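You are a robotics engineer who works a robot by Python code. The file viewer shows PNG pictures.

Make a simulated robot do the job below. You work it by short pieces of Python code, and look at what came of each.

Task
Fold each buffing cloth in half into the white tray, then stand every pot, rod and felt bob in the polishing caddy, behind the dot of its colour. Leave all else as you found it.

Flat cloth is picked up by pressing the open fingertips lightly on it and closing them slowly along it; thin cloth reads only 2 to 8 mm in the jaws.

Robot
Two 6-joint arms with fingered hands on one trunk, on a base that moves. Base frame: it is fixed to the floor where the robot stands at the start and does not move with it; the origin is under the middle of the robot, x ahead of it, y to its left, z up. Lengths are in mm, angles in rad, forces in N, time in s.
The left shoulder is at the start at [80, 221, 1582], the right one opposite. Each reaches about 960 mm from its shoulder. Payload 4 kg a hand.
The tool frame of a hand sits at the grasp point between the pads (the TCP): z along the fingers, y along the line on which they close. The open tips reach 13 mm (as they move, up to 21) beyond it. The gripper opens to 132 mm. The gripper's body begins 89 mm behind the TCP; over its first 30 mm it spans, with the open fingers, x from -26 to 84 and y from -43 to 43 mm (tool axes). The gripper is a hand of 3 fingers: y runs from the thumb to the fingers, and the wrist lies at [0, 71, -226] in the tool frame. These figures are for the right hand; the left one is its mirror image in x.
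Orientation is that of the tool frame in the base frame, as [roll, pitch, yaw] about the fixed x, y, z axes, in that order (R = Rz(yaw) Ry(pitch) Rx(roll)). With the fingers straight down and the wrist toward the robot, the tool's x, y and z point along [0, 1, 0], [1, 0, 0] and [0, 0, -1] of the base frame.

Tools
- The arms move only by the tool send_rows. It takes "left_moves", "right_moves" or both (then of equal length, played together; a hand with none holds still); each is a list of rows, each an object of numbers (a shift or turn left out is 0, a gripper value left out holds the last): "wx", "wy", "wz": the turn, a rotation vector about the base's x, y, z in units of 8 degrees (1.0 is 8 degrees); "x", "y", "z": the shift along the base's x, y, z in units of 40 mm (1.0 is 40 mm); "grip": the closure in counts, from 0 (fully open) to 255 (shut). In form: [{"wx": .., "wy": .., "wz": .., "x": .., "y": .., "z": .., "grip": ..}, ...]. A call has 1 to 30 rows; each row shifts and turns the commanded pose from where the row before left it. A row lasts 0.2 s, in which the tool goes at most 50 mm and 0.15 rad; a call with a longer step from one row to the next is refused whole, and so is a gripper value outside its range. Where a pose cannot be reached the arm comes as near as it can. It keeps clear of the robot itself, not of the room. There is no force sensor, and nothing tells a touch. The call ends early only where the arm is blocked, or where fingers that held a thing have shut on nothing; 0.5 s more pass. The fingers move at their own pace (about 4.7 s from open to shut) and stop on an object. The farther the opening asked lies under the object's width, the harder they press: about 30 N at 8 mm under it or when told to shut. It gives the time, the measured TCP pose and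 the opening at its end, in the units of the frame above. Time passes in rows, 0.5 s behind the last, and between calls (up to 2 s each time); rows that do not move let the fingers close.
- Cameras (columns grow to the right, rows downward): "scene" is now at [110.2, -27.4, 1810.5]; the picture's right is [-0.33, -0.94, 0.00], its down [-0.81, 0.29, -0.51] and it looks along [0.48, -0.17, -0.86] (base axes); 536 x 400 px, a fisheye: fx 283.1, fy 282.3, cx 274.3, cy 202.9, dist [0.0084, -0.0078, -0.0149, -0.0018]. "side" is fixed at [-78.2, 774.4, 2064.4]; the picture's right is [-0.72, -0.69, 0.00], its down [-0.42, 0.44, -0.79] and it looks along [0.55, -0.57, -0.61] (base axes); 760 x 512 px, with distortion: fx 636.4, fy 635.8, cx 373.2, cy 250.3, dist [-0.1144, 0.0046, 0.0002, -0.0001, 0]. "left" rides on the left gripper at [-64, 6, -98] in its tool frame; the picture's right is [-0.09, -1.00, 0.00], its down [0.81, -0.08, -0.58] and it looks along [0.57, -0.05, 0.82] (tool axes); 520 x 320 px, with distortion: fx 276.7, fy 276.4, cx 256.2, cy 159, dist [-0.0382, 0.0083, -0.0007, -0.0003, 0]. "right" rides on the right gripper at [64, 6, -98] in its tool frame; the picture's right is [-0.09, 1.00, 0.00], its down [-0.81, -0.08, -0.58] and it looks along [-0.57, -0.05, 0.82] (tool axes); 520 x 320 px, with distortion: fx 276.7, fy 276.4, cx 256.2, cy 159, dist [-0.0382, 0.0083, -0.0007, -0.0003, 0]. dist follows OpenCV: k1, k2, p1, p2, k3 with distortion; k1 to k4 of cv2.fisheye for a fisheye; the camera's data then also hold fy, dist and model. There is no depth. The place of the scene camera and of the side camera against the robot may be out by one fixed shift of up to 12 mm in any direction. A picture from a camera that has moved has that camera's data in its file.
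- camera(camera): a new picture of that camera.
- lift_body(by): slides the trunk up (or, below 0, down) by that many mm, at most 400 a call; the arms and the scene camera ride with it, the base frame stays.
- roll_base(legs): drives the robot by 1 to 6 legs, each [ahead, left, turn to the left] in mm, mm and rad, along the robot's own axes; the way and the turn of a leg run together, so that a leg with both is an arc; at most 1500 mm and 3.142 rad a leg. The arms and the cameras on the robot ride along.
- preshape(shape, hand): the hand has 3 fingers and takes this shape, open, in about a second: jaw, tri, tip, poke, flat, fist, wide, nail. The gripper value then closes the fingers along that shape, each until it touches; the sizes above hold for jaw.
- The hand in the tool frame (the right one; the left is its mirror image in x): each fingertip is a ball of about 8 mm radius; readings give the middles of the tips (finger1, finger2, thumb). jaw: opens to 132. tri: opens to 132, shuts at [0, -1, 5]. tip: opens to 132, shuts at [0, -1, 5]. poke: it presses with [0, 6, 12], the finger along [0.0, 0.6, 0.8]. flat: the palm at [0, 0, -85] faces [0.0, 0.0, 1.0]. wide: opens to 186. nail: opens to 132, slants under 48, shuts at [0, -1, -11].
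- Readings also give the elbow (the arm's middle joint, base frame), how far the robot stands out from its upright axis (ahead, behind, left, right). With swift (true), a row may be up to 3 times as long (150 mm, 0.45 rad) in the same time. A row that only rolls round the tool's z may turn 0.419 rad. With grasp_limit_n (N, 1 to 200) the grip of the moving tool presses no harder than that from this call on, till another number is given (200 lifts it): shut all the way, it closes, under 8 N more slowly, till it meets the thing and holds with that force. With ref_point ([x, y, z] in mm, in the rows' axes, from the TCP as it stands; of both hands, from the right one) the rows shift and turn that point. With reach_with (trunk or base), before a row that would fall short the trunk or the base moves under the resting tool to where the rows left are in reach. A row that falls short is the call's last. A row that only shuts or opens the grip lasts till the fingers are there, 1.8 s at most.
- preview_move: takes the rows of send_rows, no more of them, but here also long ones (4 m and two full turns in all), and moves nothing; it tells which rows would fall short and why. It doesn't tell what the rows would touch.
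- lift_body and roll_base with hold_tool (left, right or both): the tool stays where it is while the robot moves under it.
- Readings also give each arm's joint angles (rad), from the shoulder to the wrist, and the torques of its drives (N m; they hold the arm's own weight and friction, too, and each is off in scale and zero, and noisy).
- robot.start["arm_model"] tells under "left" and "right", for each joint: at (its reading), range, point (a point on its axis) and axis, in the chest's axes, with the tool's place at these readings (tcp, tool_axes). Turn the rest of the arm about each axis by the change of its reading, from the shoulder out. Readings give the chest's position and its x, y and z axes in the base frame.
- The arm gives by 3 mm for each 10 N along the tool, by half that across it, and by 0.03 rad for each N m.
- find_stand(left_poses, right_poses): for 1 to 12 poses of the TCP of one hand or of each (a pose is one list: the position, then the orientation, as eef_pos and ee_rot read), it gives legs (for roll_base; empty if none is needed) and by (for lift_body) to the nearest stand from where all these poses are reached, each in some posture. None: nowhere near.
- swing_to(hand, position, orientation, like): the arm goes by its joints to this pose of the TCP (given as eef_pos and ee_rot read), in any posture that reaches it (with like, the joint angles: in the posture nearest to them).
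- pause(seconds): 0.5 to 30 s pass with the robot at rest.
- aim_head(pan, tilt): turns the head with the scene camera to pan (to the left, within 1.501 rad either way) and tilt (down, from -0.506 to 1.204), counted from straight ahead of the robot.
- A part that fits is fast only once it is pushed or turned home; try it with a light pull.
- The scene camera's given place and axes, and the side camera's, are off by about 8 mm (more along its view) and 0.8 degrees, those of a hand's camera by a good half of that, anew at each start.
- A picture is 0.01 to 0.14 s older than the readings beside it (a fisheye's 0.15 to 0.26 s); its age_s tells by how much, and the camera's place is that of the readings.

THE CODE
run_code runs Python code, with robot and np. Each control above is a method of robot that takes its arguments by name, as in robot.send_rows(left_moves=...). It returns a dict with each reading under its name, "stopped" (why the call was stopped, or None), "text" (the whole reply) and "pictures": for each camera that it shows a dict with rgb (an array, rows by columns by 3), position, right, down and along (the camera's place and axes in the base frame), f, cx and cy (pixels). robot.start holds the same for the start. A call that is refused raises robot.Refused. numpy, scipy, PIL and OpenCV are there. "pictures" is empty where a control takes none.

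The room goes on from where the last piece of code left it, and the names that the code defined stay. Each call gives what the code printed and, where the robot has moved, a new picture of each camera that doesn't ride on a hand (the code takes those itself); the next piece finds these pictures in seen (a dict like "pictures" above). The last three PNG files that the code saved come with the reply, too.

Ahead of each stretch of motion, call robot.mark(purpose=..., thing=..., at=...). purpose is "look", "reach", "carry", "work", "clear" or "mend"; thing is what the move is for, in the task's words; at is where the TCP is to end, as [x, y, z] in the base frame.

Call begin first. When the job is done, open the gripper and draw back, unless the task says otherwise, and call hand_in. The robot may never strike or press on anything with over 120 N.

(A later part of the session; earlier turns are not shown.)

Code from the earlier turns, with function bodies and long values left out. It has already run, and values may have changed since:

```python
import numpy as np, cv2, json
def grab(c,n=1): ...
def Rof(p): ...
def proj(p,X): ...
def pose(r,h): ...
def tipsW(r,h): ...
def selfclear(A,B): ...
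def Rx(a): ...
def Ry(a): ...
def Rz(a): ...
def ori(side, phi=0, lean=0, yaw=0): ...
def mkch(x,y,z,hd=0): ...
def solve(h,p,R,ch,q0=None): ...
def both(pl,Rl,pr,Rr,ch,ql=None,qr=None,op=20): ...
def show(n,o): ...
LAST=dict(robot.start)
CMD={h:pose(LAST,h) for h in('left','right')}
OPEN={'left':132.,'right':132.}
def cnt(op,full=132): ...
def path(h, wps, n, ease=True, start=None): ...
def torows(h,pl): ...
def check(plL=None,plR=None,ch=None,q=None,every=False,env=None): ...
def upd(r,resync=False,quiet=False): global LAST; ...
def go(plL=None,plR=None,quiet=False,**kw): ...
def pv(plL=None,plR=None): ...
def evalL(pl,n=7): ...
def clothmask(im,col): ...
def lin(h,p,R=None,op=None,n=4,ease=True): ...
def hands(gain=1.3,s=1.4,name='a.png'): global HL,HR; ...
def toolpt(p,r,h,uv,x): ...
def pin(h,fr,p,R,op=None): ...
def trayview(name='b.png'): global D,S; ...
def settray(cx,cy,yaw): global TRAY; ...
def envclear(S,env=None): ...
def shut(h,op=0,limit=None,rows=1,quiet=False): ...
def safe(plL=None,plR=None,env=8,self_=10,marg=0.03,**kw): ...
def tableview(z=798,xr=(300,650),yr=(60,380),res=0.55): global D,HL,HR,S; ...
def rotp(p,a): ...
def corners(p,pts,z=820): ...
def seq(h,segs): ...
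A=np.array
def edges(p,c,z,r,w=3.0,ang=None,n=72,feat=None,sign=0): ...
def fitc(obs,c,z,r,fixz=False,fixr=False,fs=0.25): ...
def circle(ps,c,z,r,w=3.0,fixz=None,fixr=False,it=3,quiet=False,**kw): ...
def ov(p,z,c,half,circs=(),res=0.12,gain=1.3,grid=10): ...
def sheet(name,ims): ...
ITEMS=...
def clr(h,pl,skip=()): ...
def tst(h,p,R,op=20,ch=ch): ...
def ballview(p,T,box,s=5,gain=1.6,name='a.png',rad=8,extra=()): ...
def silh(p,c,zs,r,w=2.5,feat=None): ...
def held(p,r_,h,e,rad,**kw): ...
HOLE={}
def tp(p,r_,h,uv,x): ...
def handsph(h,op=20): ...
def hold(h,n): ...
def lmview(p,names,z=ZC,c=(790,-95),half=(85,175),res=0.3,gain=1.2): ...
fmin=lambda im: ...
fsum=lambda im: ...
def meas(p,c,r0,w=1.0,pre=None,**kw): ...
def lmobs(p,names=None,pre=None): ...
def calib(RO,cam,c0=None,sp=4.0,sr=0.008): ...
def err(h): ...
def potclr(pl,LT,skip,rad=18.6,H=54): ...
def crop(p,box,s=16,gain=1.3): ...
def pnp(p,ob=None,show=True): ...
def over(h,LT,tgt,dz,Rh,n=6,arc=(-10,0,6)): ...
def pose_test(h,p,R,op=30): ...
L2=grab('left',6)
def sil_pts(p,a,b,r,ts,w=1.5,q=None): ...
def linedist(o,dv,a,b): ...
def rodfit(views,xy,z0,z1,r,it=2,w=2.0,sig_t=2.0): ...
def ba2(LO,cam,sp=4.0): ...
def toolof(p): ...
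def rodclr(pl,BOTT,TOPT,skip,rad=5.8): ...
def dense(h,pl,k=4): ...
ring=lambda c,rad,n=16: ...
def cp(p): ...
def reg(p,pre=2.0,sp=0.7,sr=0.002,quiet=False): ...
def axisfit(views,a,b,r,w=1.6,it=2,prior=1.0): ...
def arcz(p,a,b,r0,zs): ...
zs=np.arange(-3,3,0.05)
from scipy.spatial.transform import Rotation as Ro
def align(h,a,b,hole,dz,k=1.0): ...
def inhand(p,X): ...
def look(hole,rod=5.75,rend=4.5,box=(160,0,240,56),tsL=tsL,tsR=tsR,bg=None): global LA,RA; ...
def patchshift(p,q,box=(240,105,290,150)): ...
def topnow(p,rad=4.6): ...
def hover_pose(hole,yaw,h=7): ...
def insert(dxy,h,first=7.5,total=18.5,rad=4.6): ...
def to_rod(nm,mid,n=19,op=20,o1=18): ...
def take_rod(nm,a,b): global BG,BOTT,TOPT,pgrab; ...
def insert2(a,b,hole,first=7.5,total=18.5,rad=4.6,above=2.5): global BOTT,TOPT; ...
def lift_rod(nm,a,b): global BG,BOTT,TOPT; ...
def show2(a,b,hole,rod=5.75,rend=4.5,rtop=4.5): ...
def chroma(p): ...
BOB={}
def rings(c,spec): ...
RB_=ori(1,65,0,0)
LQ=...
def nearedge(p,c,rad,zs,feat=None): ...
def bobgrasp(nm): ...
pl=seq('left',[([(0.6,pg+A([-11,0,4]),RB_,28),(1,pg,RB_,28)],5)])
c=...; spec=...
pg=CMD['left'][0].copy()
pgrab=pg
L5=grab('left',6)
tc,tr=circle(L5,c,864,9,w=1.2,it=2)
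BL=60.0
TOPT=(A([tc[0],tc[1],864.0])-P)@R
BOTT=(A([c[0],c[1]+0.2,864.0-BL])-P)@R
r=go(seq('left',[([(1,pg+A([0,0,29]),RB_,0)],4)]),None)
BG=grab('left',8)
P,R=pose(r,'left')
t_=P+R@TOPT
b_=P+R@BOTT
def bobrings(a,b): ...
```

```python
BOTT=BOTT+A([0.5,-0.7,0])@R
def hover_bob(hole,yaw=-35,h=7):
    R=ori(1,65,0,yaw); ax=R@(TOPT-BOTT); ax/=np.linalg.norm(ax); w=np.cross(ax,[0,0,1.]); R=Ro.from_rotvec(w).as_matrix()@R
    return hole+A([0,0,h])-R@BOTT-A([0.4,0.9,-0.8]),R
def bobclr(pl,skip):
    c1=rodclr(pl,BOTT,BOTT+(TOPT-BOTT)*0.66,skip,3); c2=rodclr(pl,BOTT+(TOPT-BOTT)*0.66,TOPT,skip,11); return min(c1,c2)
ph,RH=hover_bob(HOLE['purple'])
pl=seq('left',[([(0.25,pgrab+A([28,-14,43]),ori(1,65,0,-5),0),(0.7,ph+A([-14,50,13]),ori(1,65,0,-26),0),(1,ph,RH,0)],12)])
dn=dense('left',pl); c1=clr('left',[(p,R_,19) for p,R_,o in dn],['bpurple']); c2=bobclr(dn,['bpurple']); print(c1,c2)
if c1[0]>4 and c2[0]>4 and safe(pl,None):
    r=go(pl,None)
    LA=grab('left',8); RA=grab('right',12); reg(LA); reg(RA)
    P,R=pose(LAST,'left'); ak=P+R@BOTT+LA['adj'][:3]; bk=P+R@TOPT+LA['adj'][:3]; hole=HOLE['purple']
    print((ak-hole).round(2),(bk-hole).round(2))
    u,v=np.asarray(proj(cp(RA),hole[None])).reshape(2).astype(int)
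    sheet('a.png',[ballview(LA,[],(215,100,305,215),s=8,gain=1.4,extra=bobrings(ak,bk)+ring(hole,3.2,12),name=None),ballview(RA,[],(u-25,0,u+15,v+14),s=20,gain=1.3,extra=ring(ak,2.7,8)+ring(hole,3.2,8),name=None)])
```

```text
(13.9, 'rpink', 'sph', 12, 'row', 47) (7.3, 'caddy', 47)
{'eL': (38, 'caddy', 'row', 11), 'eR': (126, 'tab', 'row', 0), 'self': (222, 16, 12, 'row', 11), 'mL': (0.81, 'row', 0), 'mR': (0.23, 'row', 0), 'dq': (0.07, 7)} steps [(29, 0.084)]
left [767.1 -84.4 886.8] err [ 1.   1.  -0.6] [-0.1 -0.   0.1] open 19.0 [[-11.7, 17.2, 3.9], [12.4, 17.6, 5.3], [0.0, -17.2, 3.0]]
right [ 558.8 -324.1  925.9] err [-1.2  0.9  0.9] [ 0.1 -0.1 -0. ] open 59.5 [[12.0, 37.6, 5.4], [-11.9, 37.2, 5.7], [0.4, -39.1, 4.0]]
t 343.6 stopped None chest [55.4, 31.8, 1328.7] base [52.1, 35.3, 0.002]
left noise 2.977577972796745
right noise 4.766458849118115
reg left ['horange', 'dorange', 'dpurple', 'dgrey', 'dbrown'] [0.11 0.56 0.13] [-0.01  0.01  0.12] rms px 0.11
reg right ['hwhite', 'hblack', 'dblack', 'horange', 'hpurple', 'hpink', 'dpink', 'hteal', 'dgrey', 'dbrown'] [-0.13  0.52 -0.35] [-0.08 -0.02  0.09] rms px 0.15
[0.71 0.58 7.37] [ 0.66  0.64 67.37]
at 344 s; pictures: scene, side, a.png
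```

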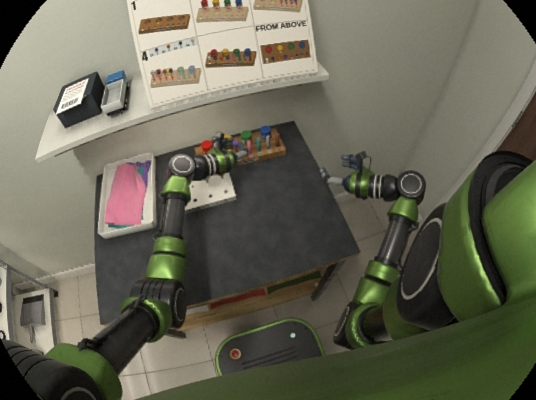

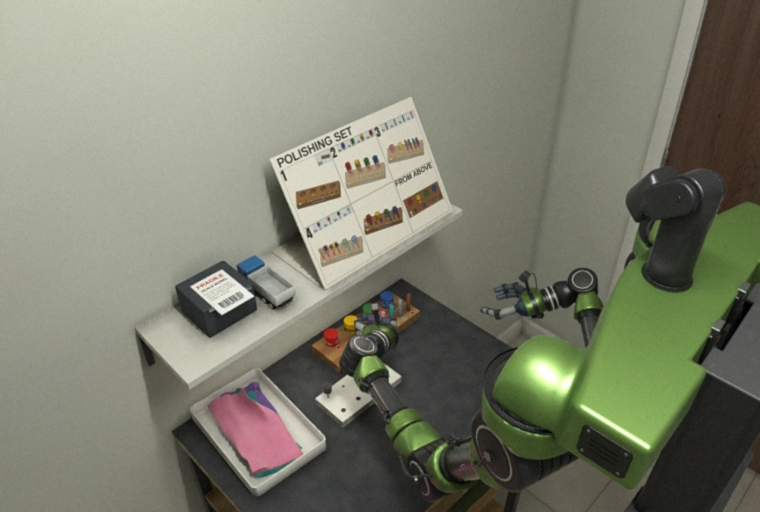

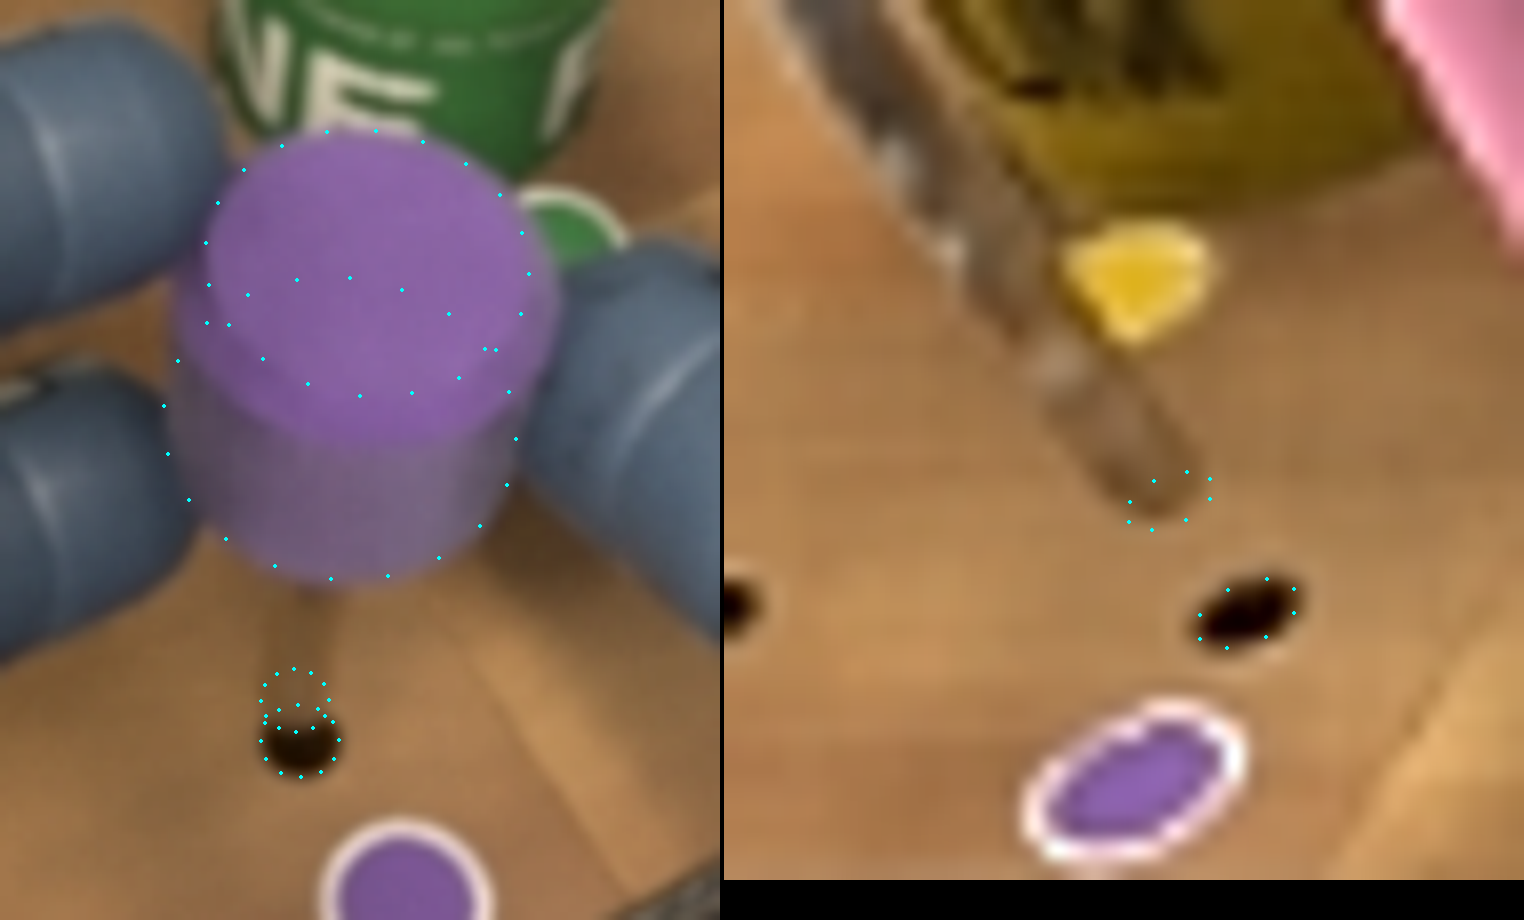

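```python
def bobfit(hole,BG):
    P,R=pose(LAST,'left'); ak=P+R@BOTT+LA['adj'][:3]; bk=P+R@TOPT+LA['adj'][:3]
    Lb=dict(LA); Lb['rgb']=BG['rgb']
    s1,_=circle(LA,bk,bk[2]-2.1,11,w=1.2,it=2,fixr=True,quiet=True); s0,_=circle(Lb,bk,bk[2]-2.1,11,w=1.2,it=2,fixr=True,quiet=True)
    print('kinematic',(ak-hole).round(2),(bk-hole).round(2),'shoulder now/then',(s1-bk)[:2].round(2),(s0-bk)[:2].round(2))
    a,b=axisfit([(Lb,np.linspace(0.06,0.45,12)),(RA,np.linspace(0.06,0.2,8))],ak,bk,2.9,prior=0.1,w=1.4)
    print('fit',(a-hole).round(2),(b-hole).round(2),'end',arcz(RA,a,b,2.2,zs),arcz(LA,a,b,2.2,np.arange(-5,5,0.1)))
    return a,b,ak,bk
def bobshow(a,b,hole):
    u,v=np.asarray(proj(cp(RA),hole[None])).reshape(2).astype(int); ax=(b-a)/np.linalg.norm(b-a)
    ex=ring(a,2.2,10)+ring(hole,3.2,12)
    sheet('a.png',[ballview(LA,[],(235,165,275,205),s=18,gain=1.6,extra=ex+ring(a+ax*14,2.9,10),name=None),ballview(RA,[],(max(u-22,0),max(v-24,0),u+12,v+12),s=20,gain=1.3,extra=ex+ring(a+ax*9,2.9,8),name=None)])
a,b,ak,bk=bobfit(hole,BG); bobshow(a,b,hole)
```

```text
kinematic [0.71 0.58 7.37] [ 0.66  0.64 67.37] shoulder now/then [-0.1  -0.05] [-0.08 -0.16]
bottom [770.96 -86.36 834.91] top [771.01 -86.39 894.91] d [5.81 6.04] e 0.05 [24, 16]
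fit [0.62 0.69 7.37] [ 0.68  0.65 67.37] end 0.19999999999998863 -0.40000000000001634
at 344 s; pictures: a.png
```

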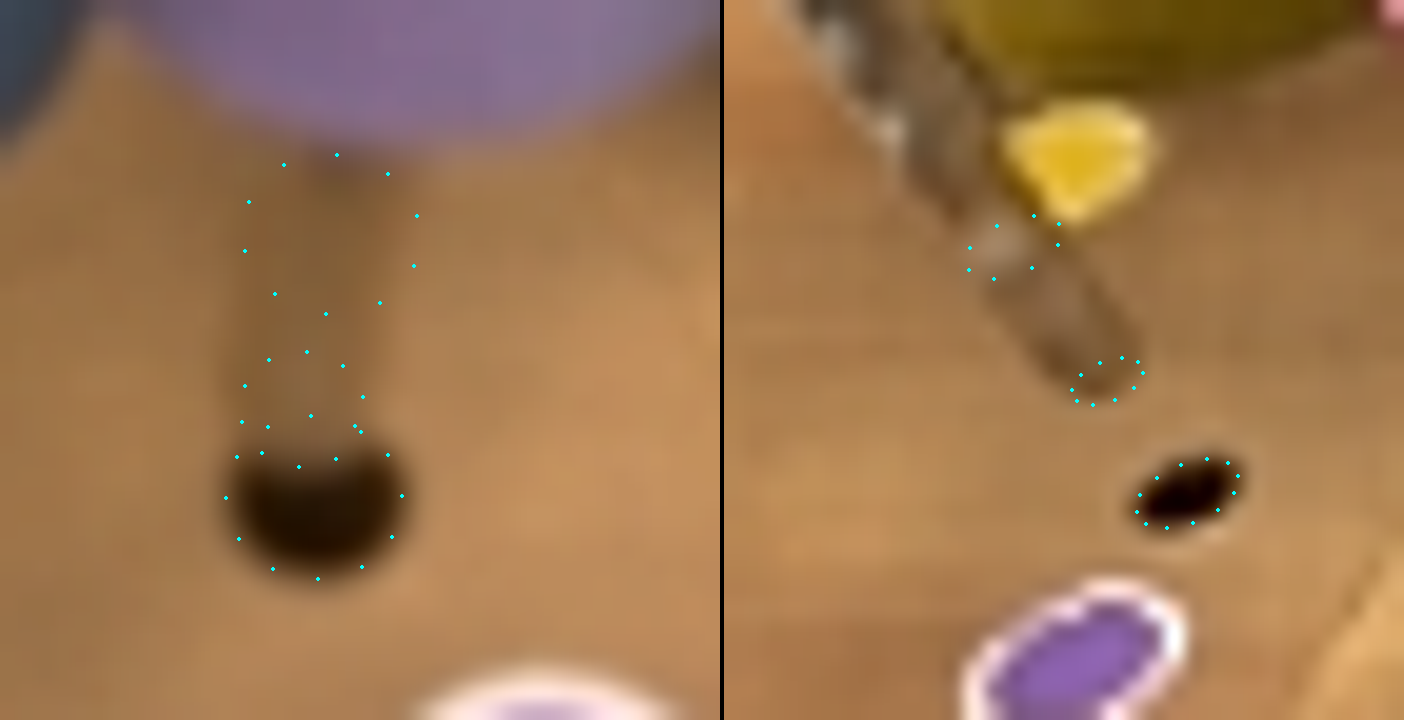

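```python
BOTT=inhand(LA,a); TOPT=inhand(LA,b)
p1,R1_=align('left',a,b,hole,2.0)
r=go(seq('left',[([(1,p1,R1_,0)],2,False)]),None)
LA=grab('left',6); RA=grab('right',10); reg(LA); reg(RA)
a,b,ak,bk=bobfit(hole,BG); bobshow(ak,bk,hole)
```

```text
tilt [-0.03 -0.05  0.  ] move [-0.67 -0.66 -5.38]
left [767.4 -85.  881.3] err [ 1.9  1.  -0.7] [-0.  -0.   0.2] open 19.2 [[-12.0, 15.4, 3.8], [12.4, 17.6, 5.3], [0.0, -17.2, 3.0]]
right [ 558.9 -324.1  925.9] err [-1.1  0.9  0.9] [ 0.1 -0.1 -0. ] open 59.5 [[12.0, 37.6, 5.4], [-11.9, 37.2, 5.7], [0.4, -39.1, 4.0]]
t 344.4 stopped None chest [55.5, 31.7, 1328.7] base [52.1, 35.3, 0.002]
left noise 3.25575105529442
right noise 3.716790574265798
reg left ['horange', 'dorange', 'hpurple', 'dpurple', 'hteal', 'dgrey', 'dbrown'] [0.21 0.7  0.28] [0.01 0.05 0.12] rms px 0.22
reg right ['hwhite', 'hblack', 'horange', 'hpurple', 'dpink', 'hteal', 'dgrey', 'dbrown'] [-0.07  0.79 -0.39] [-0.06  0.01  0.1 ] rms px 0.19
kinematic [1.05 0.25 2.02] [ 1.09  0.2  62.02] shoulder now/then [-0.9  -0.33] [-0.29 -0.2 ]
bottom [772.06 -87.71 829.56] top [771.43 -86.87 889.56] d [5.88 5.82] e 0.07 [24, 16]
fit [ 1.72 -0.67  2.02] [ 1.09  0.18 62.02] end -2.5500000000000016 -1.0000000000000142
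at 344 s; pictures: scene, side, a.png
```

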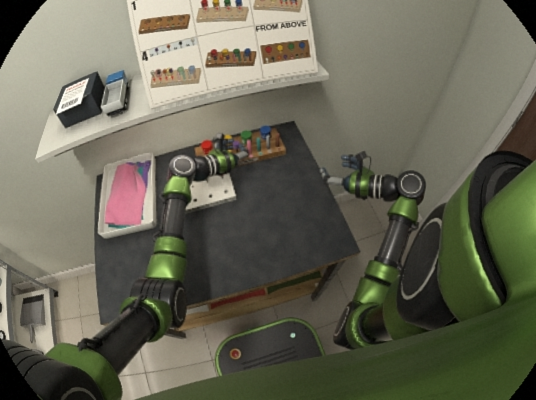

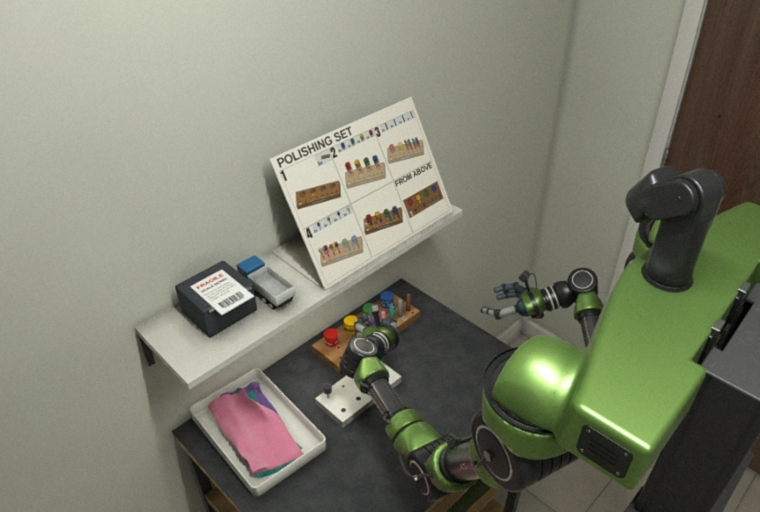

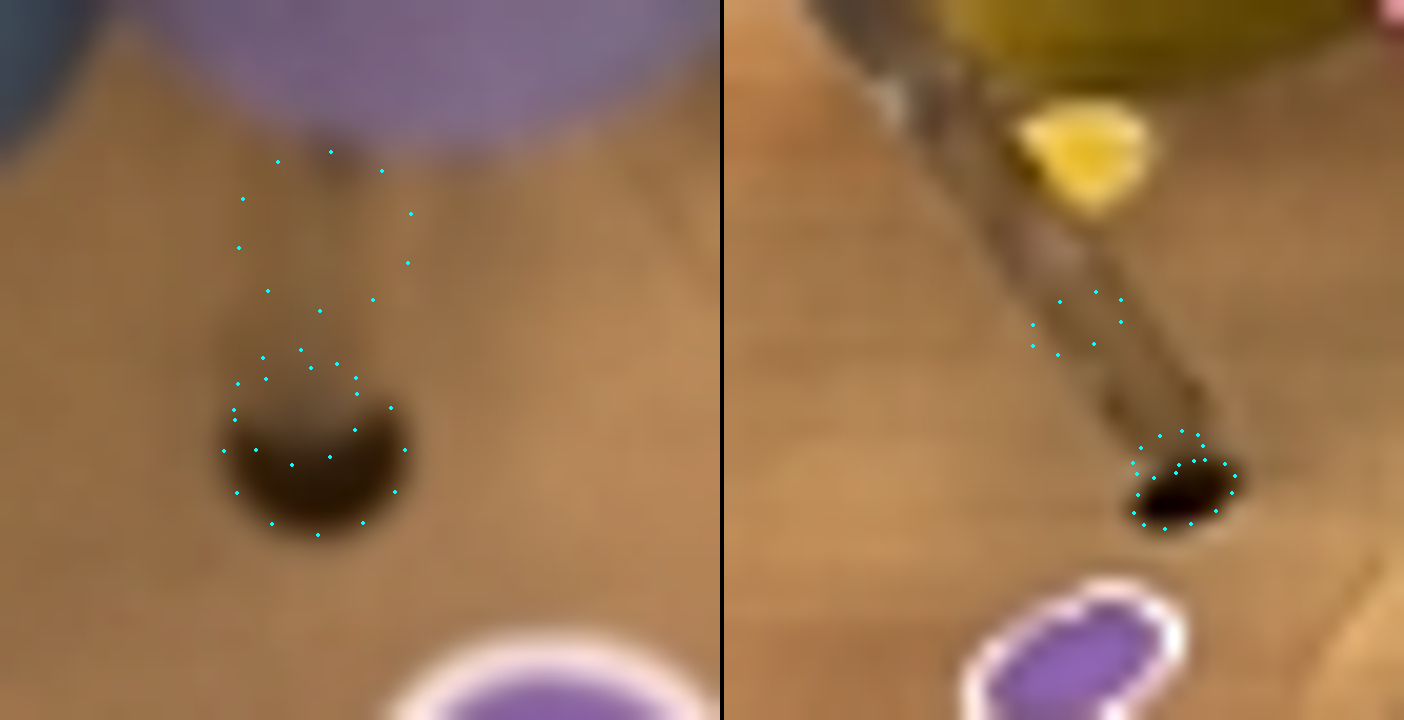

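```python
import inspect
LA=grab('left',6); RA=grab('right',6); reg(LA); reg(RA)
a,b,ak,bk=bobfit(hole,BG); bobshow(ak,bk,hole); print(err('left'))
```

```text
left noise 2.2666077900228565
right noise 3.87261190788261
reg left ['horange', 'dorange', 'hpurple', 'dpurple', 'hteal', 'dgrey', 'dbrown'] [0.22 0.76 0.24] [0.01 0.07 0.1 ] rms px 0.17
reg right ['hwhite', 'hblack', 'dblack', 'horange', 'hpurple', 'dpink', 'dgrey', 'dbrown'] [-0.1   0.82 -0.34] [-0.05  0.01  0.1 ] rms px 0.17
kinematic [1.06 0.31 1.98] [ 1.1   0.25 61.98] shoulder now/then [-0.95 -0.37] [-0.31 -0.24]
bottom [772.03 -87.72 829.51] top [771.44 -86.82 889.52] d [5.87 5.84] e 0.07 [24, 16]
fit [ 1.69 -0.67  1.98] [ 1.1   0.23 61.98] end -2.5000000000000018 -1.1000000000000139
[ 1.92387771  1.01694222 -0.68756615]
at 344 s; pictures: a.png
```

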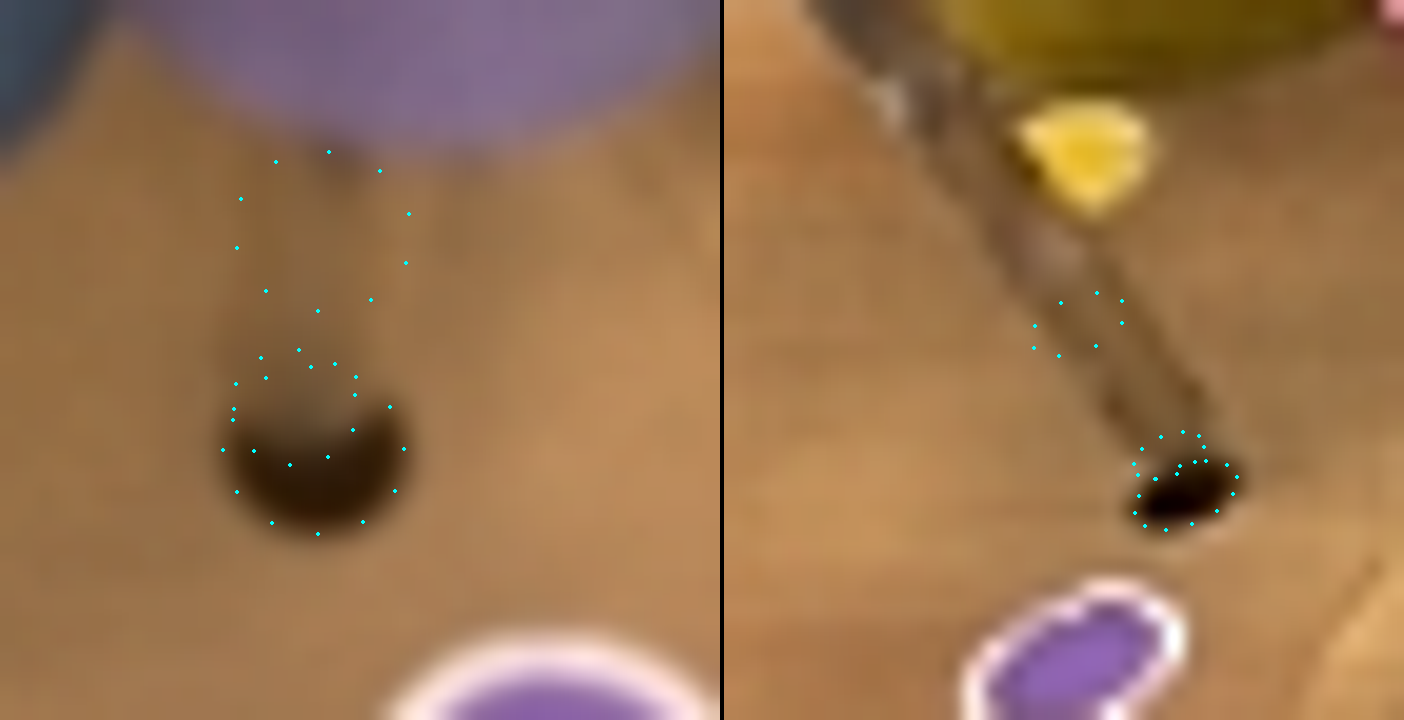

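```python
robot.mark(purpose='carry',thing='purple felt bob',at=[766,-85,861])
p1=CMD['left'][0]+A([-0.9,0.0,-0.6]); R1=CMD['left'][1]
r=go(seq('left',[([(1,p1,R1,0)],2,False)]),None)
LA=grab('left',6); RA=grab('right',6); reg(LA); reg(RA)
a,b,ak,bk=bobfit(hole,BG); bobshow(ak,bk,hole); print(err('left'))
```

```text
left [766.1 -85.2 880.2] err [ 1.5  0.8 -1.2] [-0.  -0.   0.2] open 19.2 [[-12.0, 15.4, 3.8], [12.4, 17.6, 5.3], [0.0, -17.2, 3.0]]
right [ 558.9 -324.1  925.9] err [-1.1  0.9  0.9] [ 0.1 -0.1 -0. ] open 59.5 [[12.0, 37.6, 5.4], [-11.9, 37.2, 5.7], [0.4, -39.1, 4.0]]
t 345.2 stopped None chest [55.4, 31.8, 1328.6] base [52.1, 35.3, 0.002]
left noise 5.0603100396357785
right noise 4.113825525605776
reg left ['horange', 'dorange', 'dpurple', 'hteal', 'dteal', 'dgrey', 'dbrown'] [0.11 0.75 0.21] [-0.02  0.02  0.11] rms px 0.17
reg right ['hwhite', 'dblack', 'horange', 'hpurple', 'dpink', 'hteal', 'dgrey', 'dbrown'] [-0.13  0.58 -0.28] [-0.06 -0.01  0.07] rms px 0.18
kinematic [-0.36  0.1   0.85] [-3.200e-01  5.000e-02  6.085e+01] shoulder now/then [-0.83 -0.38] [-0.2  -0.25]
bottom [770.56 -87.74 828.38] top [770.01 -87.01 888.38] d [5.87 6.06] e 0.06 [24, 16]
fit [ 0.22 -0.69  0.85] [-3.200e-01  3.000e-02  6.085e+01] end -1.4500000000000055 -4.100000000000003
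[ 1.52387771  0.81694222 -1.18756615]
at 345 s; pictures: scene, side, a.png
```

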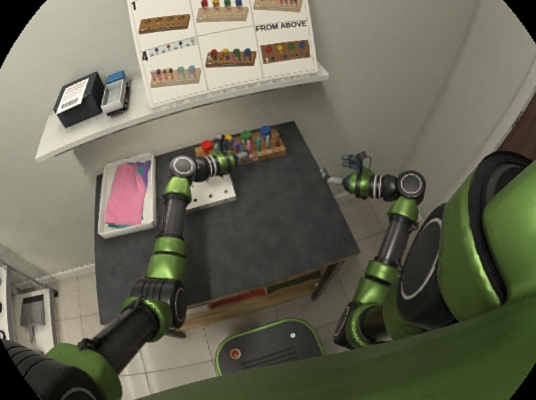

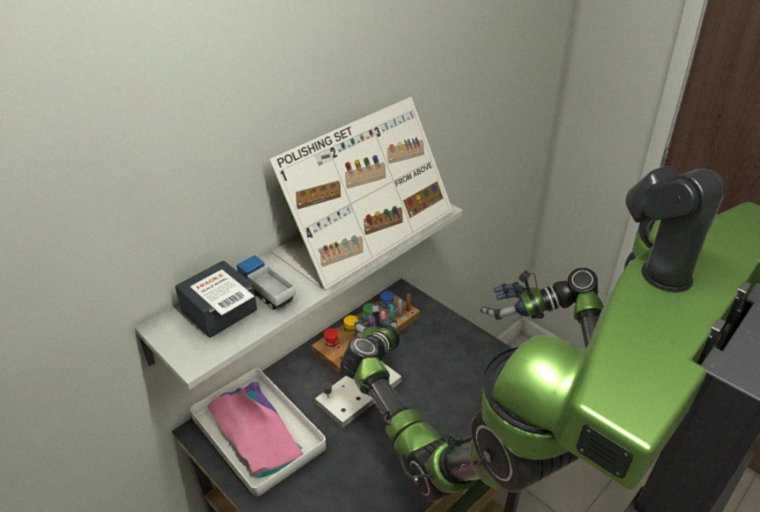

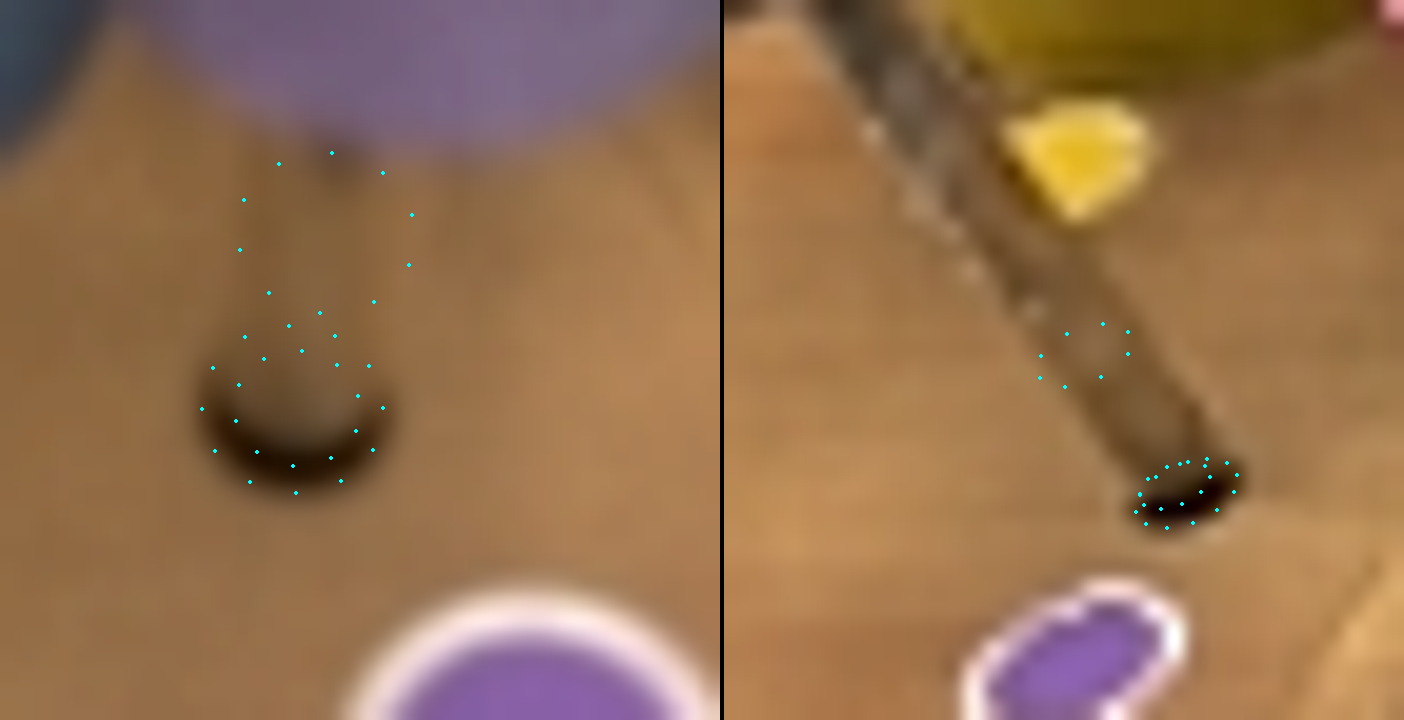

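```python
print(LAST['clock'],pose(LAST,'left')[0],CMD['left'][0])
def plunge(first=7.0,total=18.5,above=0.85,dxy=(0,0),rad=9):
    t0=topnow(LA,rad); e0=err('left'); p1,R1_=CMD['left']; p1=p1+A([dxy[0],dxy[1],0])
    r=go(seq('left',[([(1,p1+A([0,0,-above-first]),R1_,0)],4,False)]),None,quiet=True)
    LB=grab('left',4); t1=topnow(LB,rad); e1=err('left'); print('top in hand',t0,t1,'err',e0.round(1),e1.round(1),r['left_joint torques'])
    if np.linalg.norm(t1-t0)>0.65 or e1[2]-e0[2]>1.2 or r['stopped']:
        RB=grab('right',4); sheet('a.png',[crop(LB,(200,90,310,230),s=6,gain=1.6),crop(RB,(0,0,240,60),s=4,gain=1.2)]); return False
    p1=CMD['left'][0]; back=np.clip(e0-e1,-0.8,0.8)*[0.7,0.7,0]
    r=go(seq('left',[([(1,p1+back+A([0,0,-(total-first)]),R1_,0)],3)]),None)
    LB=grab('left',4); RB=grab('right',4); t2=topnow(LB,rad); e2=err('left'); print('top in hand',t2,'err',e2.round(1),r['left_joint torques'])
    sheet('a.png',[crop(LB,(200,90,310,230),s=5,gain=1.6),crop(RB,(0,0,240,60),s=4,gain=1.2)])
    return np.linalg.norm(t2-t0)<1.0 and e2[2]-e0[2]<1.5
robot.mark(purpose='carry',thing='purple felt bob',at=[766,-85,861])
print(plunge(dxy=(0.2,0.1)))
```

```text
345.2 [766.1 -85.2 880.2] [764.57612229 -86.01694222 881.38756615]
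left noise 2.166834468950345
top in hand [-0.82 -0.56] [-0.7  -0.62] err [ 1.5  0.8 -1.2] [ 1.6  0.6 -0.9] [-1.45, 21.83, -0.73, 8.23, 0.73, 0.34, -0.21]
left [766.4 -85.3 861.1] err [ 1.7  0.5 -0.9] [-0.  -0.   0.2] open 19.5 [[-11.4, 16.9, 4.4], [12.3, 15.5, 5.4], [0.0, -17.2, 3.0]]
right [ 558.9 -324.1  925.9] err [-1.1  0.9  0.9] [ 0.1 -0.1 -0. ] open 59.5 [[12.0, 37.6, 5.4], [-11.9, 37.2, 5.7], [0.4, -39.1, 4.0]]
t 347.3 stopped None chest [55.5, 31.7, 1328.7] base [52.1, 35.3, 0.002]
left noise 2.3994515114253168
right noise 4.139382843124205
top in hand [-0.53 -0.63] err [ 1.7  0.5 -0.9] [-0.34, 21.17, -1.0, 7.94, 0.86, 0.24, -0.14]
True
at 347 s; pictures: scene, side, a.png
```

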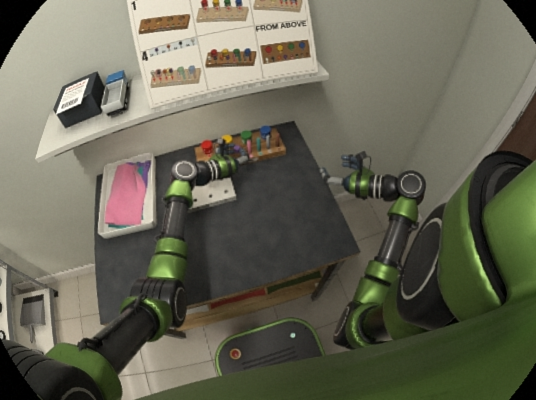

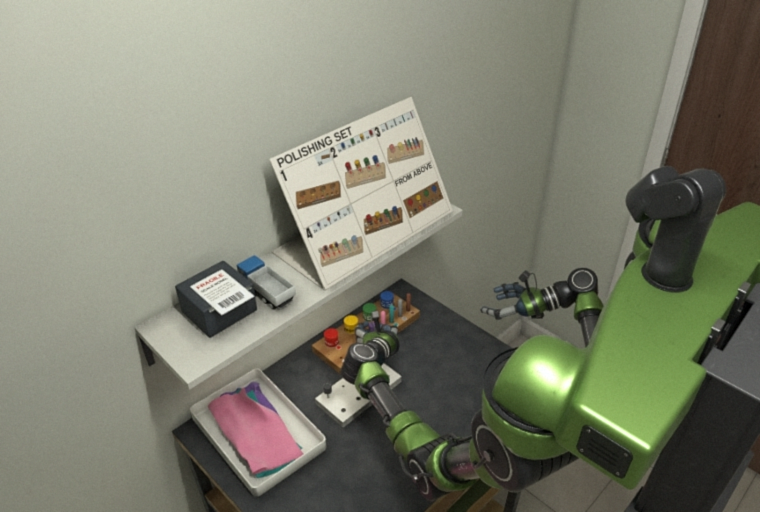

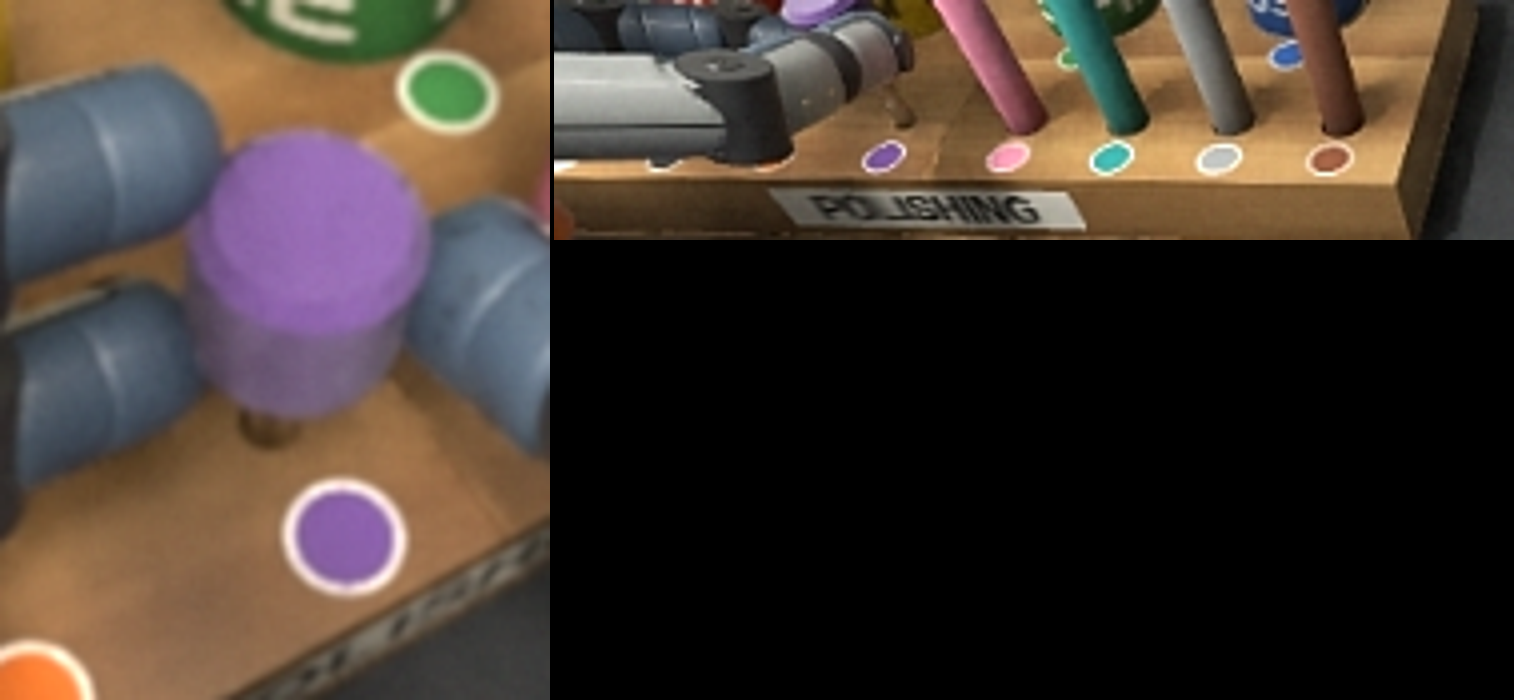

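```python
ITEMS['bpurple']=[HOLE['purple'][0],HOLE['purple'][1],11,868]
p0,R0=CMD['left']; RB_=ori(1,65,0,0); OFF=A([0.8,1.0,-0.6])
pre=bobgrasp('orange')+A([-27,0,13])-OFF
p1=p0-26*R0[:,2]
plA=[(p0,R0,27),(p0,R0,27)]
OPEN_=OPEN['left']; OPEN['left']=27
plB=seq('left',[([(1,p1,R0,27)],2,False),([(0.4,A([712,-50,893.]),ori(1,65,0,-22),28),(0.75,A([678,-25,885.]),ori(1,65,0,-6),28),(1,pre,RB_,28)],6)])
OPEN['left']=OPEN_
print(pre,p1); print(clr('left',plA,skip=('bpurple',)),clr('left',plB[:2],skip=('bpurple',)),clr('left',plB[1:]),clr('left',plB[2:-1]))
for q in plB: print(q[0].round(0),clr('left',[q]))
print(safe(plA+plB))
```

```text
[669.4 -16.7 869.7] [745.44577892 -72.26983606 873.10993069]
(12.2, 'rpink', 'sph', 12, 'row', 0) (10.1, 'borange', 'sph', 5, 'row', 0) (4.6, 'borange', 'sph', 0, 'row', 4) (4.6, 'borange', 'sph', 0, 'row', 3)
[755. -79. 868.] (4.3, 'bpurple', 'sph', 6, 'row', 0)
[745. -72. 873.] (12.8, 'bpurple', 'sph', 6, 'row', 0)
[736. -66. 883.] (15.6, 'borange', 'sph', 4, 'row', 0)
[721. -56. 891.] (14.2, 'borange', 'sph', 2, 'row', 0)
[702. -43. 892.] (6.1, 'borange', 'sph', 0, 'row', 0)
[681. -27. 887.] (4.6, 'borange', 'sph', 0, 'row', 0)
[672. -20. 878.] (14.0, 'borange', 'sph', 0, 'row', 0)
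[669. -17. 870.] (15.4, 'borange', 'sph', 6, 'row', 0)
{'eL': (13, 'caddy', 'row', 0), 'eR': (126, 'tab', 'row', 0), 'self': (208, 16, 12, 'row', 6), 'mL': (0.86, 'row', 7), 'mR': (0.23, 'row', 0), 'dq': (0.24, 7)} steps [(26, 0.163)]
True
at 347 s; pictures: scene, side
```

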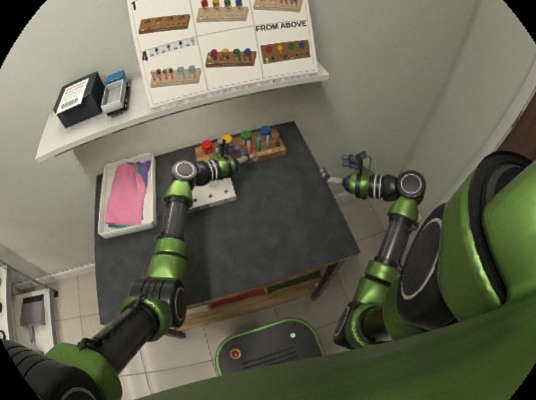

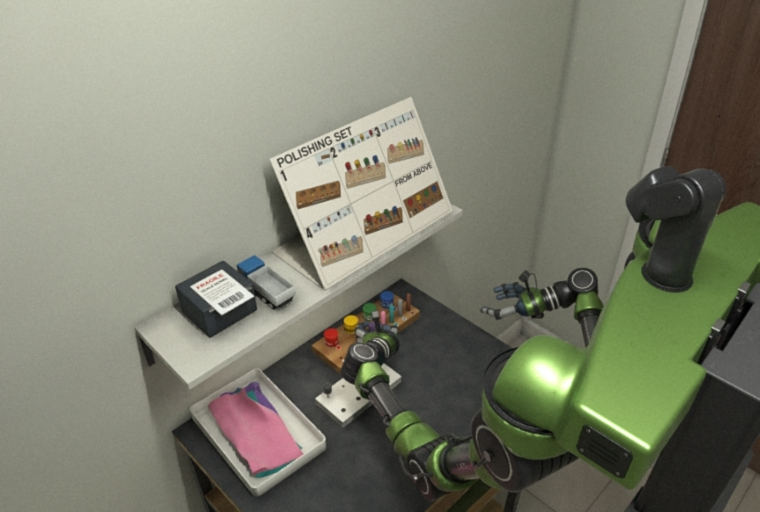

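```python
OPEN['left']=27
plB=seq('left',[([(1,p1,R0,27)],2,False),([(0.35,A([716,-52,897.]),ori(1,65,0,-23),28),(0.7,A([678,-26,894.]),ori(1,65,0,-8),28),(1,pre,RB_,28)],7)])
OPEN['left']=OPEN_
c=clr('left',plB[1:]); print(c)
if c[0]>8 and safe(plB):
    robot.mark(purpose='clear',thing='purple felt bob',at=list(p1.round()))
    r=go([(p0,R0,27)],None); 
    if r['left_opening']>25:
        L0=grab('left',2)
        robot.mark(purpose='reach',thing='orange felt bob',at=list(bobgrasp('orange').round()))
        r=go(plB,None)
        LA=grab('left',6); RA=grab('right',4)
        sheet('a.png',[crop(L0,(200,90,310,230),s=4,gain=1.6),crop(LA,(130,20,390,260),s=3,gain=1.5),crop(RA,(0,0,240,60),s=4,gain=1.2)])
```

```text
(9.5, 'borange', 'sph', 0, 'row', 4)
{'eL': (18, 'caddy', 'row', 0), 'eR': (126, 'tab', 'row', 0), 'self': (208, 16, 12, 'row', 4), 'mL': (0.83, 'row', 6), 'mR': (0.23, 'row', 0), 'dq': (0.18, 6)} steps [(27, 0.133)]
left [766.5 -85.4 861. ] err [ 1.8  0.4 -1. ] [-0.  -0.   0.2] open 27.8 [[-11.8, 20.1, 5.1], [12.1, 20.4, 6.1], [-0.2, -21.9, 4.1]]
right [ 558.9 -324.1  925.9] err [-1.1  0.9  0.9] [ 0.1 -0.1 -0. ] open 59.5 [[12.0, 37.6, 5.4], [-11.9, 37.2, 5.7], [0.4, -39.1, 4.0]]
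t 348.5 stopped None chest [55.4, 31.8, 1328.7] base [52.1, 35.3, 0.002]
left noise 2.7830584408798456
left [670.7 -15.7 868.5] err [ 1.3  1.  -1.2] [ 0.2  0.1 -0. ] open 29.0 [[-11.6, 22.3, 4.2], [12.4, 21.7, 5.1], [0.4, -22.9, 4.5]]
right [ 558.9 -324.1  925.9] err [-1.1  0.9  0.9] [ 0.1 -0.1 -0. ] open 59.5 [[12.0, 37.6, 5.4], [-11.9, 37.2, 5.7], [0.4, -39.1, 4.0]]
t 351.0 stopped None chest [54.6, 31.8, 1328.7] base [52.1, 35.3, 0.002]
left noise 2.0681251862089223
right noise 3.715393270850603
at 351 s; pictures: scene, side
```

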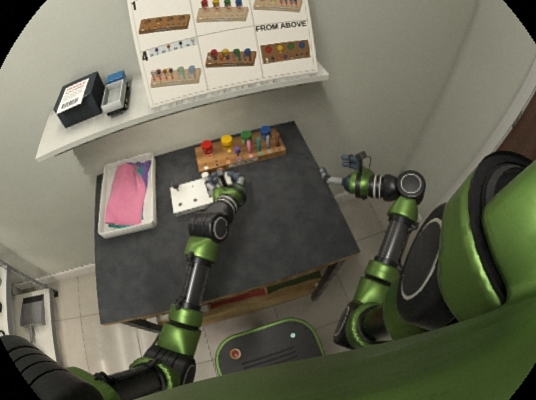

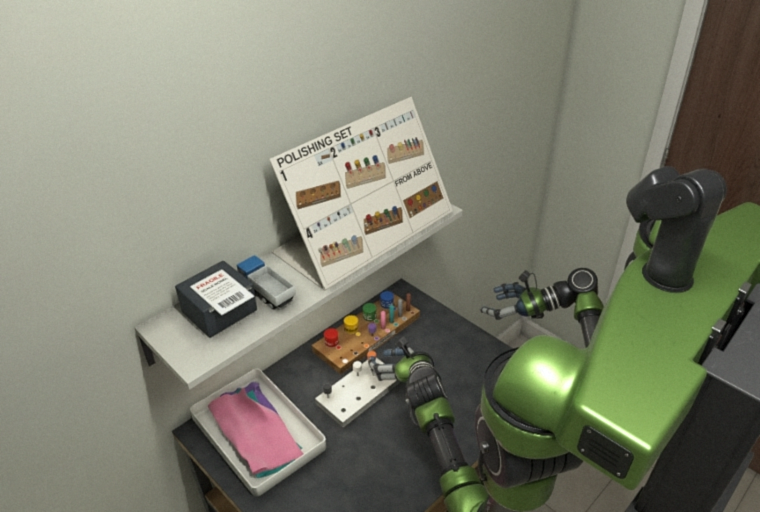

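```python
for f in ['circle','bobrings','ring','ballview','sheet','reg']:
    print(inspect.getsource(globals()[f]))
e=A([BOB['orange'][0],BOB['orange'][1],864.])
c,rr=circle(LA,e,864,9,w=1.5,it=3,fixr=True); print(c)
u,v=np.asarray(proj(cp(LA),e[None])).reshape(2).astype(int)
im=ballview(LA,[],(u-40,v-30,u+40,v+70),s=7,gain=1.4,extra=ring(c,9,16)+ring(c-[0,0,2.1],11,16)+ring(c-[0,0,18],11,16),name=None)
sheet('b.png',[crop(LA,(130,0,390,260),s=3,gain=1.5),im,crop(RA,(0,0,240,60),s=4,gain=1.2)])
```

```text
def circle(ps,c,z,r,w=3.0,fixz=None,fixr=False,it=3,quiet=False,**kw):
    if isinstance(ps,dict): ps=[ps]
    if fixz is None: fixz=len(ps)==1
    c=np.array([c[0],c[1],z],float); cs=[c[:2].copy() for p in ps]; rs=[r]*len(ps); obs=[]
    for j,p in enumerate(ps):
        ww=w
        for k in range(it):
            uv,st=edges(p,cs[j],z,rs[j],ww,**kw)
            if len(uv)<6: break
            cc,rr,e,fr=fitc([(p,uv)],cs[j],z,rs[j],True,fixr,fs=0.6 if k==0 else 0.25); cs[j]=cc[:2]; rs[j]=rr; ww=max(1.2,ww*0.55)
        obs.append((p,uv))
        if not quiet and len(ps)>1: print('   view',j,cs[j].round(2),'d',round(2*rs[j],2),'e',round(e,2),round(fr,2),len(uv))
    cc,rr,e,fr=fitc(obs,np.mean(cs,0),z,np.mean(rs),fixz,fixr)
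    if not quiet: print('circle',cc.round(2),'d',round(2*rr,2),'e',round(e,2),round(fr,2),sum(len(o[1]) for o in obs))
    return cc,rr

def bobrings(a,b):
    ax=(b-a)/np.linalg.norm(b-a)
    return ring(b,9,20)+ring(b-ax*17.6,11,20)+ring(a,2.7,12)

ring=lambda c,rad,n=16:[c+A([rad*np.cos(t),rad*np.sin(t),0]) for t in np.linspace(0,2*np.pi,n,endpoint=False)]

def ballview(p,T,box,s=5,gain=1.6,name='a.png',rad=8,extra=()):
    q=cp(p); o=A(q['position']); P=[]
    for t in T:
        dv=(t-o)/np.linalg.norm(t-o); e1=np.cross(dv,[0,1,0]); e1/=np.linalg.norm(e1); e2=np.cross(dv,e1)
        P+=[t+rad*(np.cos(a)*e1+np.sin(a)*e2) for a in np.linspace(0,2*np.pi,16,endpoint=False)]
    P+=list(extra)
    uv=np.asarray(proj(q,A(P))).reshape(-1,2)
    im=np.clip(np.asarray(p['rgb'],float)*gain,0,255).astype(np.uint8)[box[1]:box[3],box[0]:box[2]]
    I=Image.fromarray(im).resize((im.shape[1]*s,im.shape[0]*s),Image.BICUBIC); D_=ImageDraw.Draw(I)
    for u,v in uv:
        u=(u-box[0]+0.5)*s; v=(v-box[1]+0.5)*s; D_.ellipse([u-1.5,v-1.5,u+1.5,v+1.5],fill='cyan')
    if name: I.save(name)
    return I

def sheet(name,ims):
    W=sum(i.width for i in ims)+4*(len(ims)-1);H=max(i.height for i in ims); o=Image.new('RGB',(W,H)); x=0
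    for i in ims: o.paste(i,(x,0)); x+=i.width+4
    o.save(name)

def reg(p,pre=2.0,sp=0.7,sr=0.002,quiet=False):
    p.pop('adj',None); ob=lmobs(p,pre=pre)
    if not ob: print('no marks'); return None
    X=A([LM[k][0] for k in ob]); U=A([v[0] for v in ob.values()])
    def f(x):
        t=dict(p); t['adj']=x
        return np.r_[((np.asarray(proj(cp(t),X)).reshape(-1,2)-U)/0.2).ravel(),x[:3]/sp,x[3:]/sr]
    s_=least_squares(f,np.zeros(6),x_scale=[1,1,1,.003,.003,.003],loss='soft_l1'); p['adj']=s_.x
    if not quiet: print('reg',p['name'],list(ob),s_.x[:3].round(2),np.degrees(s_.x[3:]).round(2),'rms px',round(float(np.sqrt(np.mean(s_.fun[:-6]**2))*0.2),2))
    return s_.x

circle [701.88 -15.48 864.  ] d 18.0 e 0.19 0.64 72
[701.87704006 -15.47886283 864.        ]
at 351 s; pictures: none, as the robot has not moved
```

```python
import os,time
print(os.getcwd(),[(f,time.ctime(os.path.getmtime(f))) for f in os.listdir('.') if f.endswith('.png')][:20],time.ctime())
```

```text
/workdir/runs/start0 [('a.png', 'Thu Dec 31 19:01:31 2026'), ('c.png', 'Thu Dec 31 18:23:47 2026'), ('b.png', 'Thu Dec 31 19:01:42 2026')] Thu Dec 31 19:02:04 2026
at 351 s; pictures: none, as the robot has not moved
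```

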